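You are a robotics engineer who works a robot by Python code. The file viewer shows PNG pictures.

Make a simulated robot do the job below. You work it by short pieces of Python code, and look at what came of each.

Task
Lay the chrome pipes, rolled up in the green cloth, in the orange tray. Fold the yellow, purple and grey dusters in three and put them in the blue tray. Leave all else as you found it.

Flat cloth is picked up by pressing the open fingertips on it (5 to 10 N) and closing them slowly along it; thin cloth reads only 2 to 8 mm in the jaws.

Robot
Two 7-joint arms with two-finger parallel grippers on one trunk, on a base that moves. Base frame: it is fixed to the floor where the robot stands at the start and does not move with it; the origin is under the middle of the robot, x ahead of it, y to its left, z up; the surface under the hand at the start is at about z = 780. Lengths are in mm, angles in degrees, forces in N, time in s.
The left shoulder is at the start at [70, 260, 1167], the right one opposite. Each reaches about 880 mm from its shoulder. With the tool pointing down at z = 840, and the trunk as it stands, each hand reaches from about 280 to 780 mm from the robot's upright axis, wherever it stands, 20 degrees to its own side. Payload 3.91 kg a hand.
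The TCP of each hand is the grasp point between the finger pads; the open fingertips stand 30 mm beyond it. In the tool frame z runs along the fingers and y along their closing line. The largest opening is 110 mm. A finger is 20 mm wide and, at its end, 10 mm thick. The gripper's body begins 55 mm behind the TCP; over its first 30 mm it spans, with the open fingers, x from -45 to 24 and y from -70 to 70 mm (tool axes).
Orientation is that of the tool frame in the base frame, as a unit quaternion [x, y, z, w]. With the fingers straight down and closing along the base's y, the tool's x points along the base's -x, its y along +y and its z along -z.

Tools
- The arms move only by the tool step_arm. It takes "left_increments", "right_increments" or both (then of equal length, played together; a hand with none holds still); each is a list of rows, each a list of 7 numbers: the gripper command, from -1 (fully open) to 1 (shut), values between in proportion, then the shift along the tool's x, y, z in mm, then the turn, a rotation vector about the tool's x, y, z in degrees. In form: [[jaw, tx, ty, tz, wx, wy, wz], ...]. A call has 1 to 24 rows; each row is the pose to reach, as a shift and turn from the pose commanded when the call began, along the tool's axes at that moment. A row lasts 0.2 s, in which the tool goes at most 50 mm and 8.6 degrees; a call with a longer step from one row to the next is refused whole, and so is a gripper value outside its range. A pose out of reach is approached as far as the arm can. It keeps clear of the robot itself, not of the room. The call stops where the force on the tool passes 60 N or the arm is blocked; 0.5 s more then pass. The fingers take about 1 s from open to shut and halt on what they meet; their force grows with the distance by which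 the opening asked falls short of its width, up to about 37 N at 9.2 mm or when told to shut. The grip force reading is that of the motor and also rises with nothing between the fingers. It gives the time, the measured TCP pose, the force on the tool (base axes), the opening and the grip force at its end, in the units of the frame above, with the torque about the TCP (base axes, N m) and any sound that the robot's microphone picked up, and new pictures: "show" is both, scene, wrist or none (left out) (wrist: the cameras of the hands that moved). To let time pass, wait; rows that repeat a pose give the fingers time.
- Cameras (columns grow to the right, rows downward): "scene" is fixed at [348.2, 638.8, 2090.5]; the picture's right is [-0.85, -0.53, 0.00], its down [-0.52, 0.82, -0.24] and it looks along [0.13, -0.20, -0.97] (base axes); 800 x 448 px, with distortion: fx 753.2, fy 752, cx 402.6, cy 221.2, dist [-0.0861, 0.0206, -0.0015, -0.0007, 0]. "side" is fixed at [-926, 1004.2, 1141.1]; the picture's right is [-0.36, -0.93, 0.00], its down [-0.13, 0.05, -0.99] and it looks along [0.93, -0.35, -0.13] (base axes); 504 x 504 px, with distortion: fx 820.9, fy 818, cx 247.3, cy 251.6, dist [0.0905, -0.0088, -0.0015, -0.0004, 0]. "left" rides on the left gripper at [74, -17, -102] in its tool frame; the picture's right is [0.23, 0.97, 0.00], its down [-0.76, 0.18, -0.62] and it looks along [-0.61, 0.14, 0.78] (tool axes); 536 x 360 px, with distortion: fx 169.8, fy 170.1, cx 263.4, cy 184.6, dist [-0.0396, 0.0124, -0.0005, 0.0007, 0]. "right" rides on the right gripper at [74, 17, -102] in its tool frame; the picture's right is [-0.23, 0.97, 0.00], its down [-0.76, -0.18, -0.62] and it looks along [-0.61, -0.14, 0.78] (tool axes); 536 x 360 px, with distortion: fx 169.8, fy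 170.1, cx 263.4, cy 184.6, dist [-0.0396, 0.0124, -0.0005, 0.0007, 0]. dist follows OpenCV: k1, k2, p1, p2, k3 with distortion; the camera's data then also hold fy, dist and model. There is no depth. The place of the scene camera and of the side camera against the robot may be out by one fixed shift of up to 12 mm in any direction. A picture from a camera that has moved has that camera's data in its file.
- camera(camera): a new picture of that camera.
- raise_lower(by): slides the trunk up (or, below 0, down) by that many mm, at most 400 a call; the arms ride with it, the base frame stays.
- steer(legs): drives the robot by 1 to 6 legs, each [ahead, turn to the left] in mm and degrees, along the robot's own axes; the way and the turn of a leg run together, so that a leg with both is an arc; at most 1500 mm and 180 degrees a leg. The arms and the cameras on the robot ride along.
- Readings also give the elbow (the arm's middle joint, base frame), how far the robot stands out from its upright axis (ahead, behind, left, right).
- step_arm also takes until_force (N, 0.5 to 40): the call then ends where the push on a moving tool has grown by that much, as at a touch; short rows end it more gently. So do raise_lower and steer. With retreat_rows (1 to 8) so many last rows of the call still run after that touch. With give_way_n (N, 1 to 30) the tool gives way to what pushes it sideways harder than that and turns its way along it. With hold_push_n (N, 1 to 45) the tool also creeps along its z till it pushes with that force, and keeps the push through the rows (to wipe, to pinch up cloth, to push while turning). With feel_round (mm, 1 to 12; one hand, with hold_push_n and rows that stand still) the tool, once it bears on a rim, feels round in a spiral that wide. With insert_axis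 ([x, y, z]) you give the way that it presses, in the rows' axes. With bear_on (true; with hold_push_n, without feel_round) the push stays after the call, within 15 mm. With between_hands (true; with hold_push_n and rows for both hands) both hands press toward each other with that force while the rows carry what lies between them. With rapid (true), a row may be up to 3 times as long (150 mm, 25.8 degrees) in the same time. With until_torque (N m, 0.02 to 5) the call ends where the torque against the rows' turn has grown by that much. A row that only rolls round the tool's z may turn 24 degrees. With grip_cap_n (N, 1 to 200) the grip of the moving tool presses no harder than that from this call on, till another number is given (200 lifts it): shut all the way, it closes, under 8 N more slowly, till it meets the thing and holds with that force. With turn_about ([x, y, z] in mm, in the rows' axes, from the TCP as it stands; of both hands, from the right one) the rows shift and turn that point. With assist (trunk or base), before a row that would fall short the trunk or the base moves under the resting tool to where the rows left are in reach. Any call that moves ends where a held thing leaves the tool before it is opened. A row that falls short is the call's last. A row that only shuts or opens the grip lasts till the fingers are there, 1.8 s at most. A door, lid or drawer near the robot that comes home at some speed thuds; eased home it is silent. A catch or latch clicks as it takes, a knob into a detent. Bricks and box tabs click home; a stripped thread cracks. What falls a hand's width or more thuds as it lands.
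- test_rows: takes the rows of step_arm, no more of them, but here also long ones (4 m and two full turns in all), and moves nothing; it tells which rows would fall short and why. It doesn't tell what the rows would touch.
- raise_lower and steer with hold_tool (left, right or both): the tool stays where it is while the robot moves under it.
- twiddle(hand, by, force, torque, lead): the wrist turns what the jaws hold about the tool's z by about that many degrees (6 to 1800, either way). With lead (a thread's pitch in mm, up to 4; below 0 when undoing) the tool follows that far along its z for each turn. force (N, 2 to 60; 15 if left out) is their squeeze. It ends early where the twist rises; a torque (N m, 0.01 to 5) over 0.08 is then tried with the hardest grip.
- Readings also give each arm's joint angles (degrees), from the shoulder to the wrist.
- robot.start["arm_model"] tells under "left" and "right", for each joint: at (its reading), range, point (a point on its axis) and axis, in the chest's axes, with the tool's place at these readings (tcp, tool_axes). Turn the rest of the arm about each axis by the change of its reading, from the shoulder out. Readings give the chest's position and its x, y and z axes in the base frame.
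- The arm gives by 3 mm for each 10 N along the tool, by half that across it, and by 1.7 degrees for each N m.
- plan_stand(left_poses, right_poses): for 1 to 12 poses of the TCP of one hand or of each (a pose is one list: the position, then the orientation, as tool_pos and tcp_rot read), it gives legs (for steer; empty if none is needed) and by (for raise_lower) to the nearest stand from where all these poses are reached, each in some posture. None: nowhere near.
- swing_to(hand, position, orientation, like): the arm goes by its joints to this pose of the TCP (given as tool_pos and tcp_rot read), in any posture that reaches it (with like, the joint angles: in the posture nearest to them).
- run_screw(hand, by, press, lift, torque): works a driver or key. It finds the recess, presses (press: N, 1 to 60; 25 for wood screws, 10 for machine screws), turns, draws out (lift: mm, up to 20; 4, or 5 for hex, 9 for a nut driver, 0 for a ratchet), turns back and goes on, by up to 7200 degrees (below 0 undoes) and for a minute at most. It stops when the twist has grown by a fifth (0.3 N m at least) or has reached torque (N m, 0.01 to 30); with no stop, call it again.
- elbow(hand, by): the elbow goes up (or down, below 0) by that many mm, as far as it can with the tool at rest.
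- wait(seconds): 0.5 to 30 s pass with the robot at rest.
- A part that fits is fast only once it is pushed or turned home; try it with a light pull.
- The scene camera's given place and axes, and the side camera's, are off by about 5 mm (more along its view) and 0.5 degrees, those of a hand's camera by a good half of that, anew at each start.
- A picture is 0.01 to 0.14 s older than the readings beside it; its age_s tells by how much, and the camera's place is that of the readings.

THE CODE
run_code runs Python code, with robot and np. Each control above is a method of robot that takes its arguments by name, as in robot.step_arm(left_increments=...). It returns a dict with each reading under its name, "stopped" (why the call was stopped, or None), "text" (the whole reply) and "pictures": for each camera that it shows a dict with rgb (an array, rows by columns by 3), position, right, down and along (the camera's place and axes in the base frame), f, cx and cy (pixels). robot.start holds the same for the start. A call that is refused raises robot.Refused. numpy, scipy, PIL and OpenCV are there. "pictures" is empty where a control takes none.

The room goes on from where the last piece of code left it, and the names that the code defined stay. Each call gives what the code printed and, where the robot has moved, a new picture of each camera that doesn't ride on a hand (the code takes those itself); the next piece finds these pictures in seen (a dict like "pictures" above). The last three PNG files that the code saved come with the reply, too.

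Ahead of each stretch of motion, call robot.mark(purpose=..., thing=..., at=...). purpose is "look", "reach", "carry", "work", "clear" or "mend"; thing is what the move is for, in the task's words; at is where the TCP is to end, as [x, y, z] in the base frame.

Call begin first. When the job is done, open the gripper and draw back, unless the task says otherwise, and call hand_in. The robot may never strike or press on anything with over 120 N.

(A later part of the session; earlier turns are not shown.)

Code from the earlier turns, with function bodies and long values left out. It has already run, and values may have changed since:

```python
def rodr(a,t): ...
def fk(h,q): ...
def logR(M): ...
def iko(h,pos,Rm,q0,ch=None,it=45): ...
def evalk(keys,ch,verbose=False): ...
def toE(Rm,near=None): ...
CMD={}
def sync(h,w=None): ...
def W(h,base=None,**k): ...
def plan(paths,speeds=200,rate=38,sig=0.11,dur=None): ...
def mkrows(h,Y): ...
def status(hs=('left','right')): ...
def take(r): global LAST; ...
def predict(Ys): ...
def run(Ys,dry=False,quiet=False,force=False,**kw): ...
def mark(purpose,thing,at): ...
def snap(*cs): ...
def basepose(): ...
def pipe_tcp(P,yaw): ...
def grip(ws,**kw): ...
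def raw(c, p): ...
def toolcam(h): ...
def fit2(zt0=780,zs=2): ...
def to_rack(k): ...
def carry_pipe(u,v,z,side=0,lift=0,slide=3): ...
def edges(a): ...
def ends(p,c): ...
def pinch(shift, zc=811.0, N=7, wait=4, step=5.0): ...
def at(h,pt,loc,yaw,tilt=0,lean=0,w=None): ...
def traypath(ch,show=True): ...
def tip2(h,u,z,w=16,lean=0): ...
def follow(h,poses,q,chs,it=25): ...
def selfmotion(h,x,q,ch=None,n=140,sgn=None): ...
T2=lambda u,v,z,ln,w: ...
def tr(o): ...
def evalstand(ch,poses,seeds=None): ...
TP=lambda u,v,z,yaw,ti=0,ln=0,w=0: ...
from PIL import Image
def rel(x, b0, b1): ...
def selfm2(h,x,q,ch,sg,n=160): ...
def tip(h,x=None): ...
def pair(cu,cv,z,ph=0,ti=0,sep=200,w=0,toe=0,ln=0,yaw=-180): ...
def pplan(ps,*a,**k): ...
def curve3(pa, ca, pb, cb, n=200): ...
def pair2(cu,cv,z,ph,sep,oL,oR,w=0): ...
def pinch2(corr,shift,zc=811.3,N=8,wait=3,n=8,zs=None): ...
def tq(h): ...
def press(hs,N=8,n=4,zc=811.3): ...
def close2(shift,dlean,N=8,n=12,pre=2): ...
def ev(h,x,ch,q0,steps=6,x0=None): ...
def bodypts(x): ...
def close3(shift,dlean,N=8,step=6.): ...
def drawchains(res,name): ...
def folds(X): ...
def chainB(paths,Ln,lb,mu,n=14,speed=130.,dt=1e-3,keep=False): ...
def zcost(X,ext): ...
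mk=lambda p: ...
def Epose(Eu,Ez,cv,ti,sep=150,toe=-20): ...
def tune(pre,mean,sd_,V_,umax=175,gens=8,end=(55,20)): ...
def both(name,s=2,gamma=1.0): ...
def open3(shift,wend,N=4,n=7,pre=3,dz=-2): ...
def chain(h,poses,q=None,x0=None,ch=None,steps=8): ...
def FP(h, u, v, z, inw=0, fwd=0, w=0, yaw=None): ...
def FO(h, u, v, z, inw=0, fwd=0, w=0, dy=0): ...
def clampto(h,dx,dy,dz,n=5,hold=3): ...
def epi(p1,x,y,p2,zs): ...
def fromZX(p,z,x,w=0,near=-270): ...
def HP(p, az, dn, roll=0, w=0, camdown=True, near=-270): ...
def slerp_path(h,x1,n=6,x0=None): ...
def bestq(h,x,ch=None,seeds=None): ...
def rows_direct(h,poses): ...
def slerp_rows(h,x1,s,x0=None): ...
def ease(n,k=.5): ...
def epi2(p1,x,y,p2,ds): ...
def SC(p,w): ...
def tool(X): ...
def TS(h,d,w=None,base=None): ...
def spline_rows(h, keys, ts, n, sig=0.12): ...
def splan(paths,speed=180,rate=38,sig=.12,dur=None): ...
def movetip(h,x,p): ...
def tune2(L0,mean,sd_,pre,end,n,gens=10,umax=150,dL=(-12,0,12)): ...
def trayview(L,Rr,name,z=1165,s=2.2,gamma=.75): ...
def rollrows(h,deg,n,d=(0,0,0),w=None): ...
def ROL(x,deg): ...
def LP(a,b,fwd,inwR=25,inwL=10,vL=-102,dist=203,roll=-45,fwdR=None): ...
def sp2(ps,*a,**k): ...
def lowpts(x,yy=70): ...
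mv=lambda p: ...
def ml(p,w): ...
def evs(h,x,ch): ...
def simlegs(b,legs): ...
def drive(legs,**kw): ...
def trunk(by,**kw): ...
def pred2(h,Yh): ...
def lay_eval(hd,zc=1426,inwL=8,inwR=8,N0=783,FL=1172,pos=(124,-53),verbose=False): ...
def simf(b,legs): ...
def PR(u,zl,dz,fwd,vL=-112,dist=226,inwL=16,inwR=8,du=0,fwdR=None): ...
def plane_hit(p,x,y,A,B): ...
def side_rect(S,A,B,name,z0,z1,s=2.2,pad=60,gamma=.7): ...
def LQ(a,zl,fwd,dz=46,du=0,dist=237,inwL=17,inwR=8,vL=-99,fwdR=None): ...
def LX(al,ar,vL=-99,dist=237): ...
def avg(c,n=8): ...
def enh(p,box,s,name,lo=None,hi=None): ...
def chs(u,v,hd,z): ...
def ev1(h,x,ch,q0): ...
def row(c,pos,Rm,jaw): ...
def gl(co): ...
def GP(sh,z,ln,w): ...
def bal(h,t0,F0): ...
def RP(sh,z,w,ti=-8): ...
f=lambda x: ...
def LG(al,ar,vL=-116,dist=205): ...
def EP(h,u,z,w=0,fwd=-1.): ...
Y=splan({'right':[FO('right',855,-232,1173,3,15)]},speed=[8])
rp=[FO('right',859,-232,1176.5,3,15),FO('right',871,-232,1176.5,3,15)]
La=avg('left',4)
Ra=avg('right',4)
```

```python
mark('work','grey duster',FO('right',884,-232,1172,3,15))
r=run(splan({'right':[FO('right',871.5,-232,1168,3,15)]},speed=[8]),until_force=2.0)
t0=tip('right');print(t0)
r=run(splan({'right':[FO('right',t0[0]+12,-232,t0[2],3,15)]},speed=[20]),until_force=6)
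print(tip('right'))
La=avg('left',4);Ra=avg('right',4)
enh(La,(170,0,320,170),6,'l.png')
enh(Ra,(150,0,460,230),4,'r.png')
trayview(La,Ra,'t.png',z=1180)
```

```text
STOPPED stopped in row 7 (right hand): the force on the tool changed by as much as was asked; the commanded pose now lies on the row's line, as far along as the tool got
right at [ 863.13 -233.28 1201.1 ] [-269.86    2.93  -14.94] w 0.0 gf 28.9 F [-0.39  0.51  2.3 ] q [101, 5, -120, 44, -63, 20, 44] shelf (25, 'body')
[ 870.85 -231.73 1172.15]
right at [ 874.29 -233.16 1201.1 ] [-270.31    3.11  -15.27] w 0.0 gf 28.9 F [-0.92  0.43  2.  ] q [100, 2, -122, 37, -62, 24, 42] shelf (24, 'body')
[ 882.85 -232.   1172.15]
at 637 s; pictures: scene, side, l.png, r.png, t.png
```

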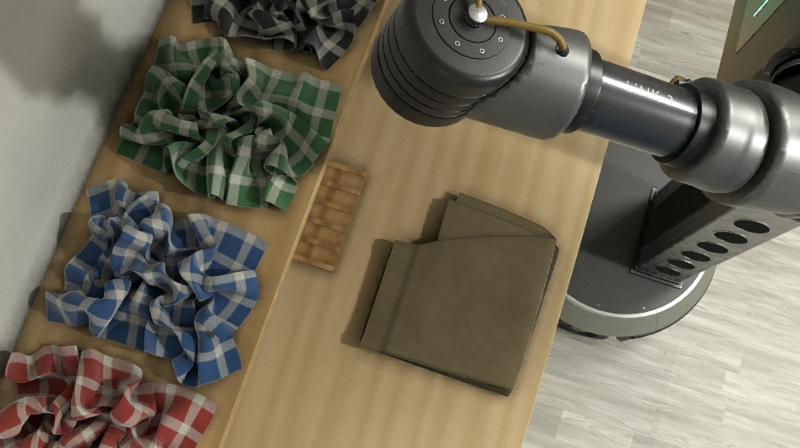

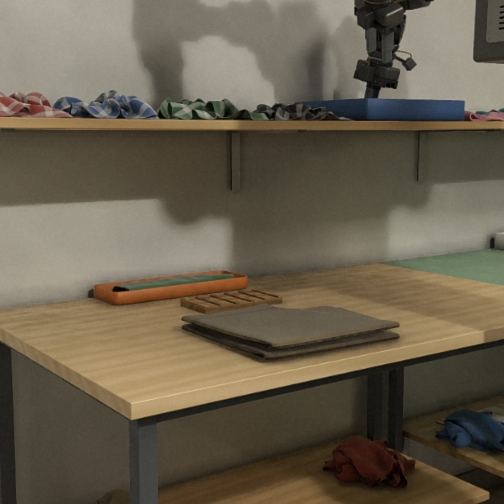

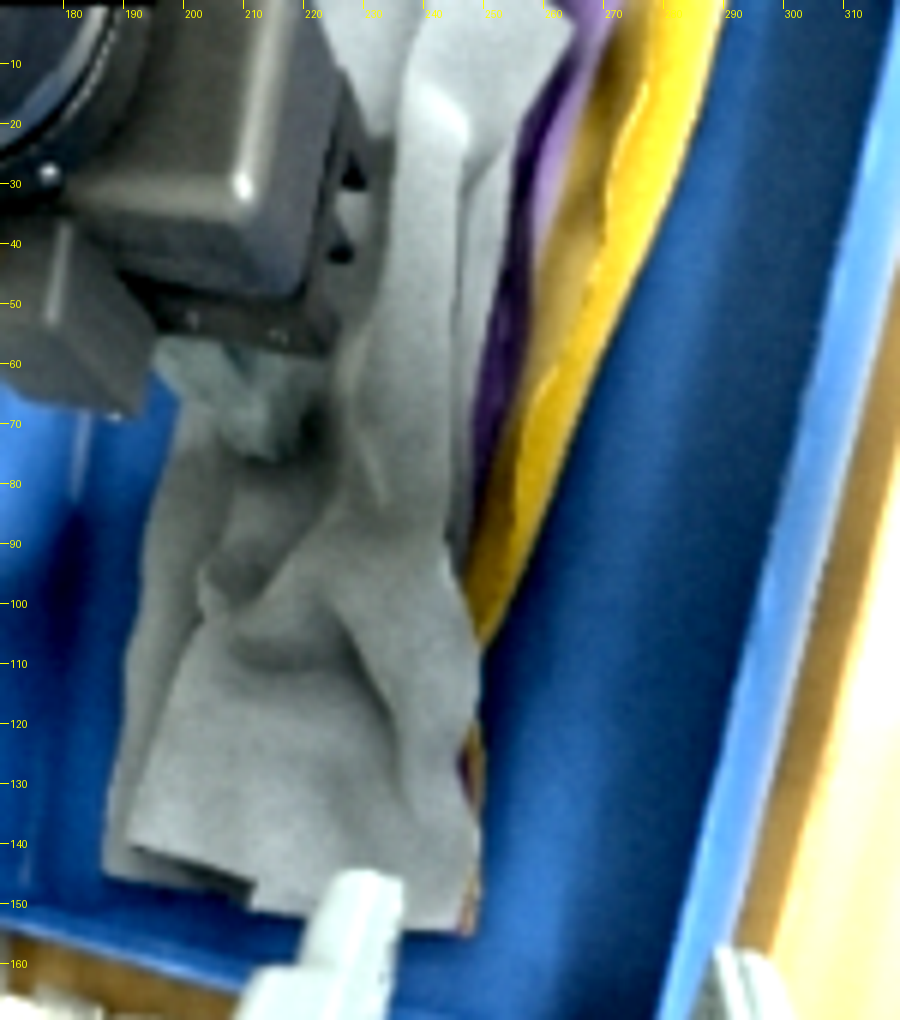

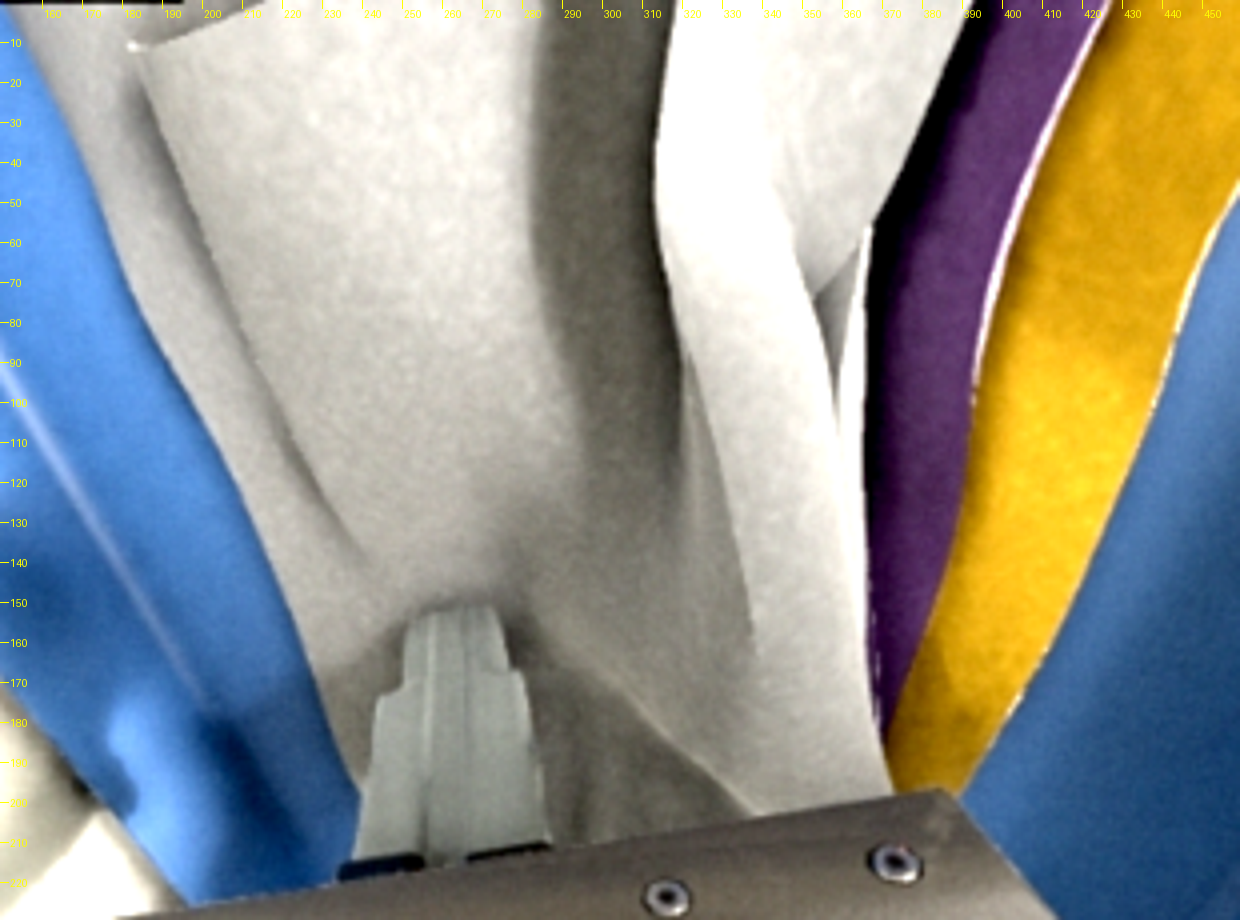

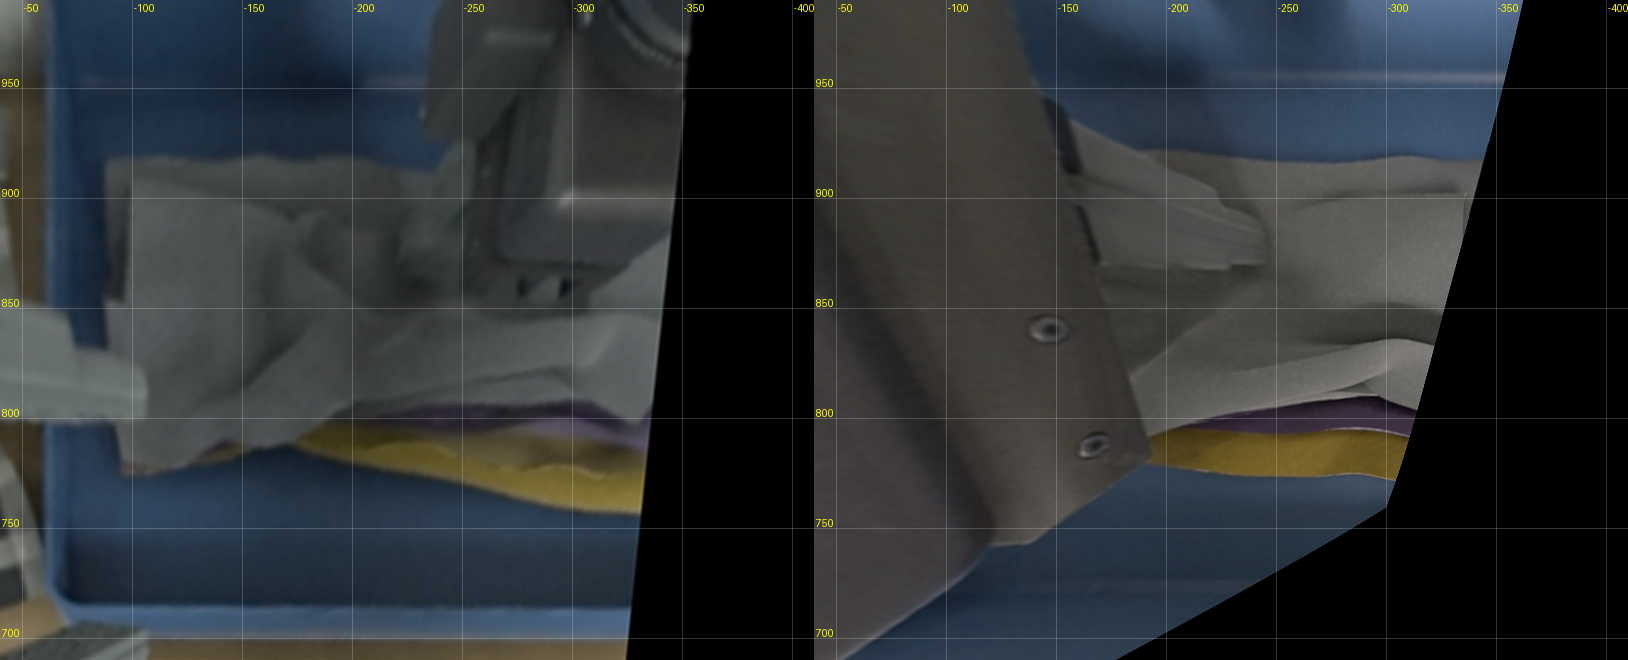

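```python
rp=[FO('right',882,-232,1192,3,15,w=0),FO('right',868,-242,1245,3,17,w=0),FO('right',780,-280,1295,2,23,w=60),FO('right',660,-320,1315,0,30,w=110)]
l0=CMD['left'].copy()
lp=[l0.copy(),l0.copy(),FO('left',680,-88,1305,26,29,w=80),FO('left',645,-75,1315,22,30,w=110)]
Y=splan({'right':rp,'left':lp},speed=[50,140,180,180])
run(Y,dry=True)
```

```text
predict right 13 rows; shelf (27, 'body') (27, 'body') margin 18 end q [ 136.   37. -123.  126.  -64.   -3.   84.]
 predict left 13 rows; shelf (136, 'body') (136, 'body') margin 25 end q [ 126.   12. -108.  119.  -51.   -9.  -77.]
  every row is in reach
at 637 s; pictures: scene, side
```

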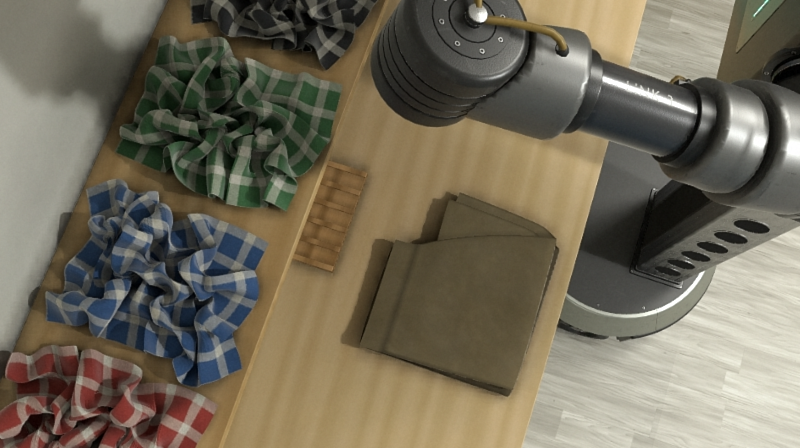

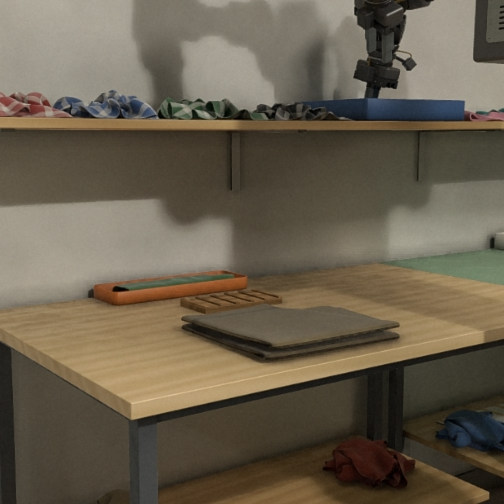

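```python
mark('clear','grey duster',rp[-1])
r=run(Y)
La=avg('left',4);Ra=avg('right',4)
L,Rr=both('b.png',gamma=.75)
trayview(La,Ra,'t.png',z=1180)
```

```text
right at [ 644.52 -319.34 1339.5 ] [-270.42    0.23  -30.25] w 109.2 gf 0.1 F [-0.12  0.75  0.7 ] q [130, 40, -114, 127, -71, -4, 85] shelf (184, 'body')
left at [ 630.23  -66.38 1339.6 ] [-269.3   -21.97  -29.77] w 109.7 gf 0.0 F [ 0.02  0.1  -0.1 ] q [117, 14, -96, 118, -64, -11, -77] shelf (182, 'body')
at 640 s; pictures: scene, side, b.png, t.png
```

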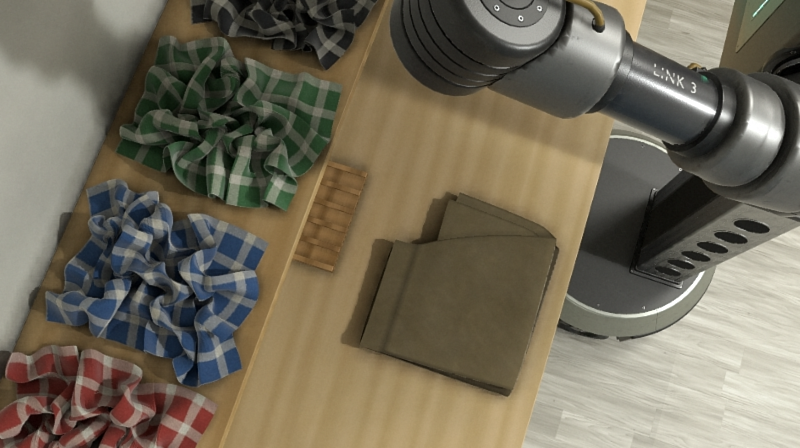

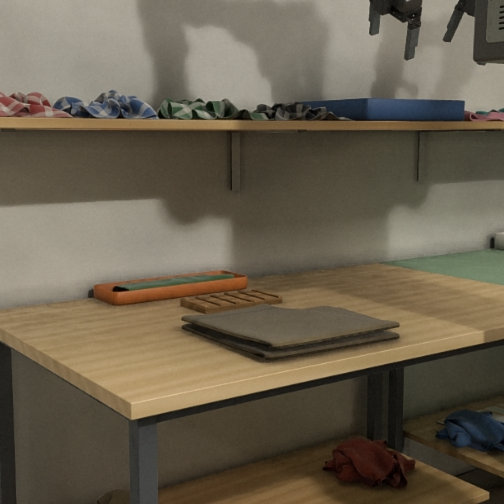

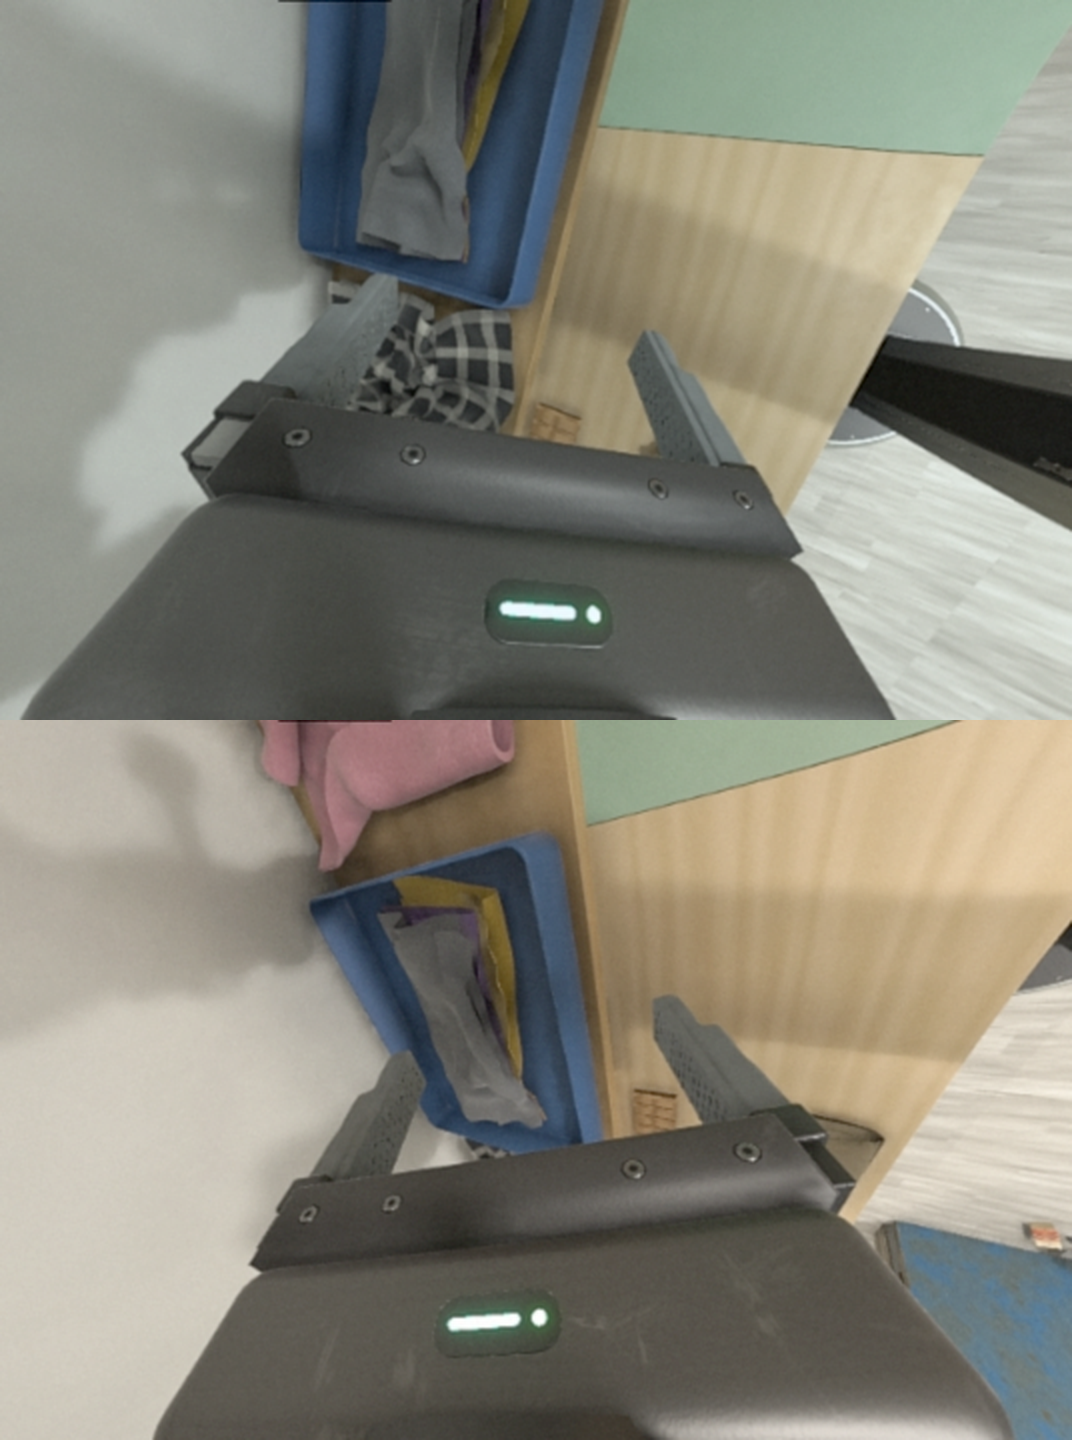

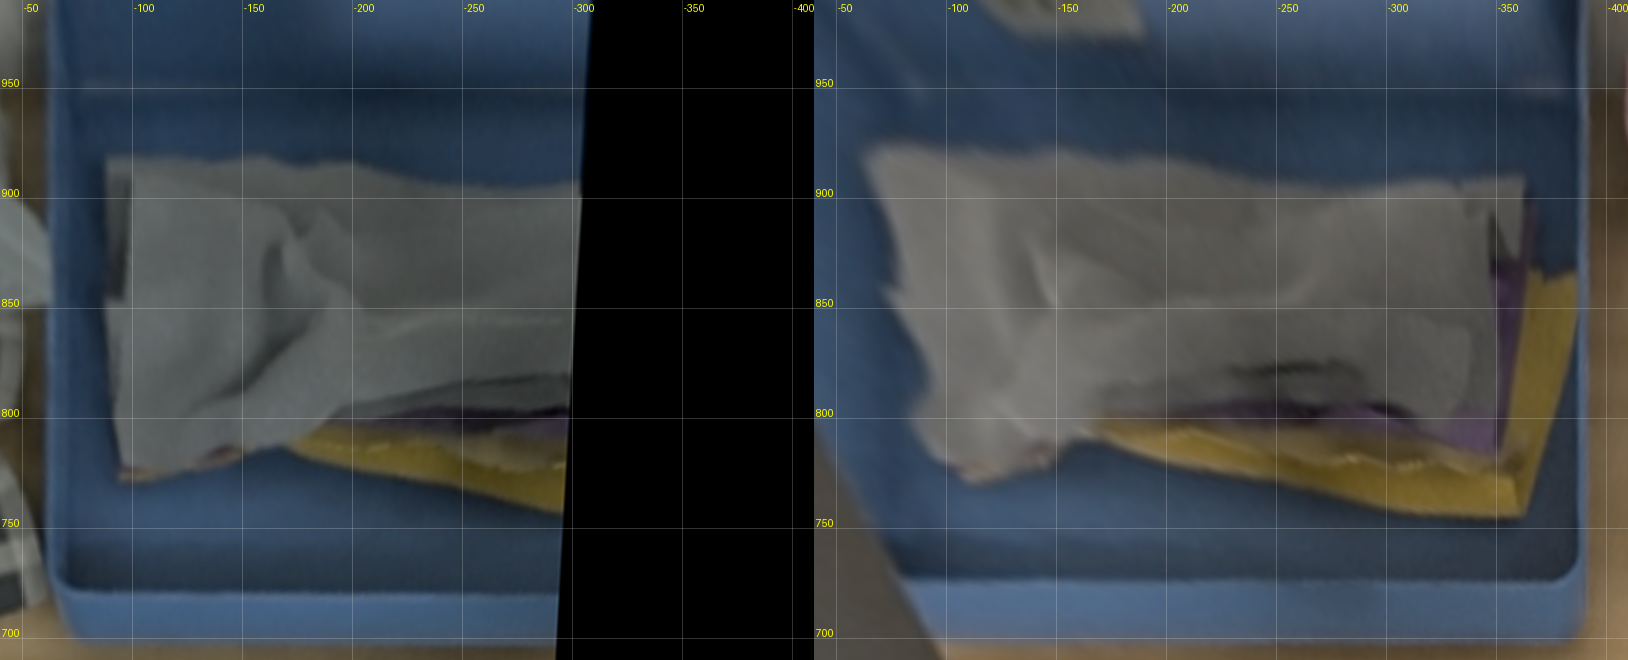

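```python
S0=robot.start['pictures']
sc=robot.camera(camera='scene')['pictures']['scene'];sd=robot.camera(camera='side')['pictures']['side']
im=Image.new('RGB',(1600,448));im.paste(Image.fromarray(S0['scene']['rgb']),(0,0));im.paste(Image.fromarray(sc['rgb']),(800,0));im.save('c1.png')
im=Image.new('RGB',(1512,756));im.paste(Image.fromarray(S0['side']['rgb']).resize((756,756),Image.LANCZOS),(0,0));im.paste(Image.fromarray(sd['rgb']).resize((756,756),Image.LANCZOS),(756,0));im.save('c2.png')
Image.fromarray(sd['rgb'][255:325,80:290]).resize((1470,490),Image.LANCZOS).save('c3.png')
```

```text
at 640 s; pictures: c1.png, c2.png, c3.png
```

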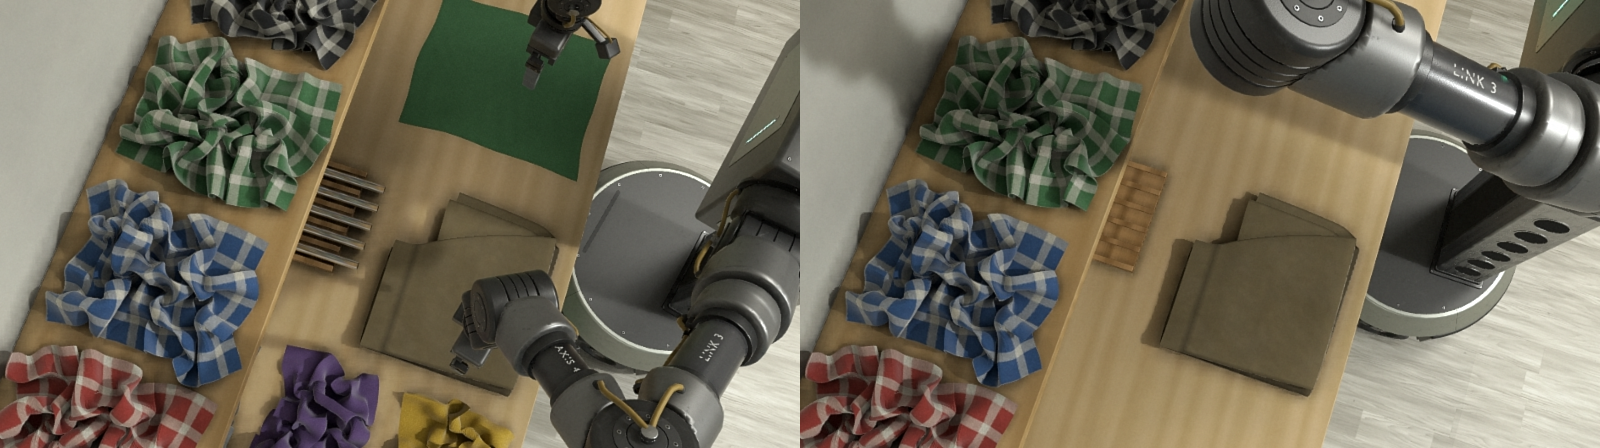

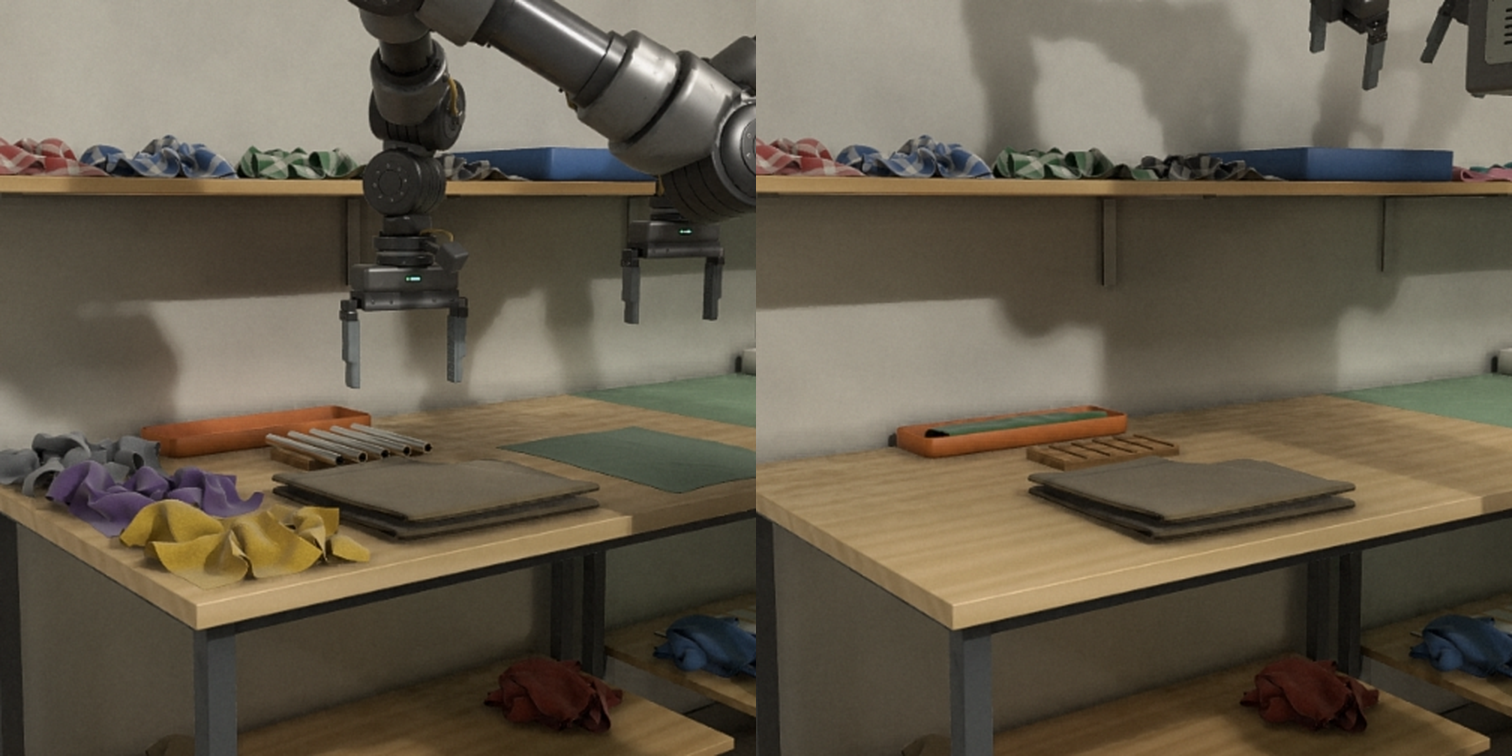

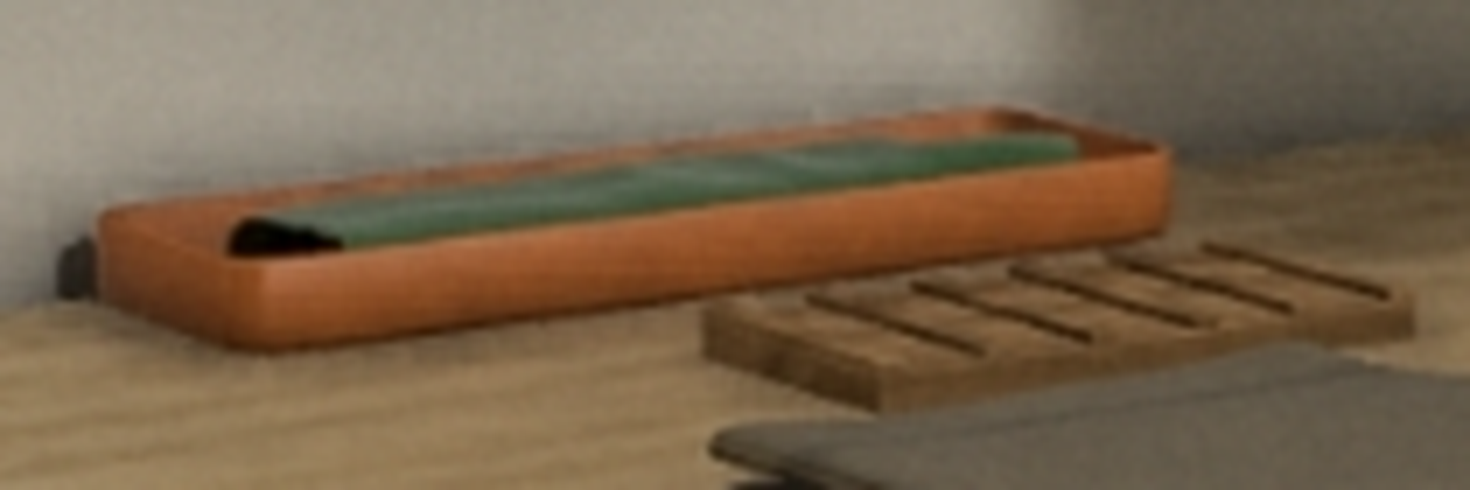

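Request:
hand_in()

```text
Handed in.
```

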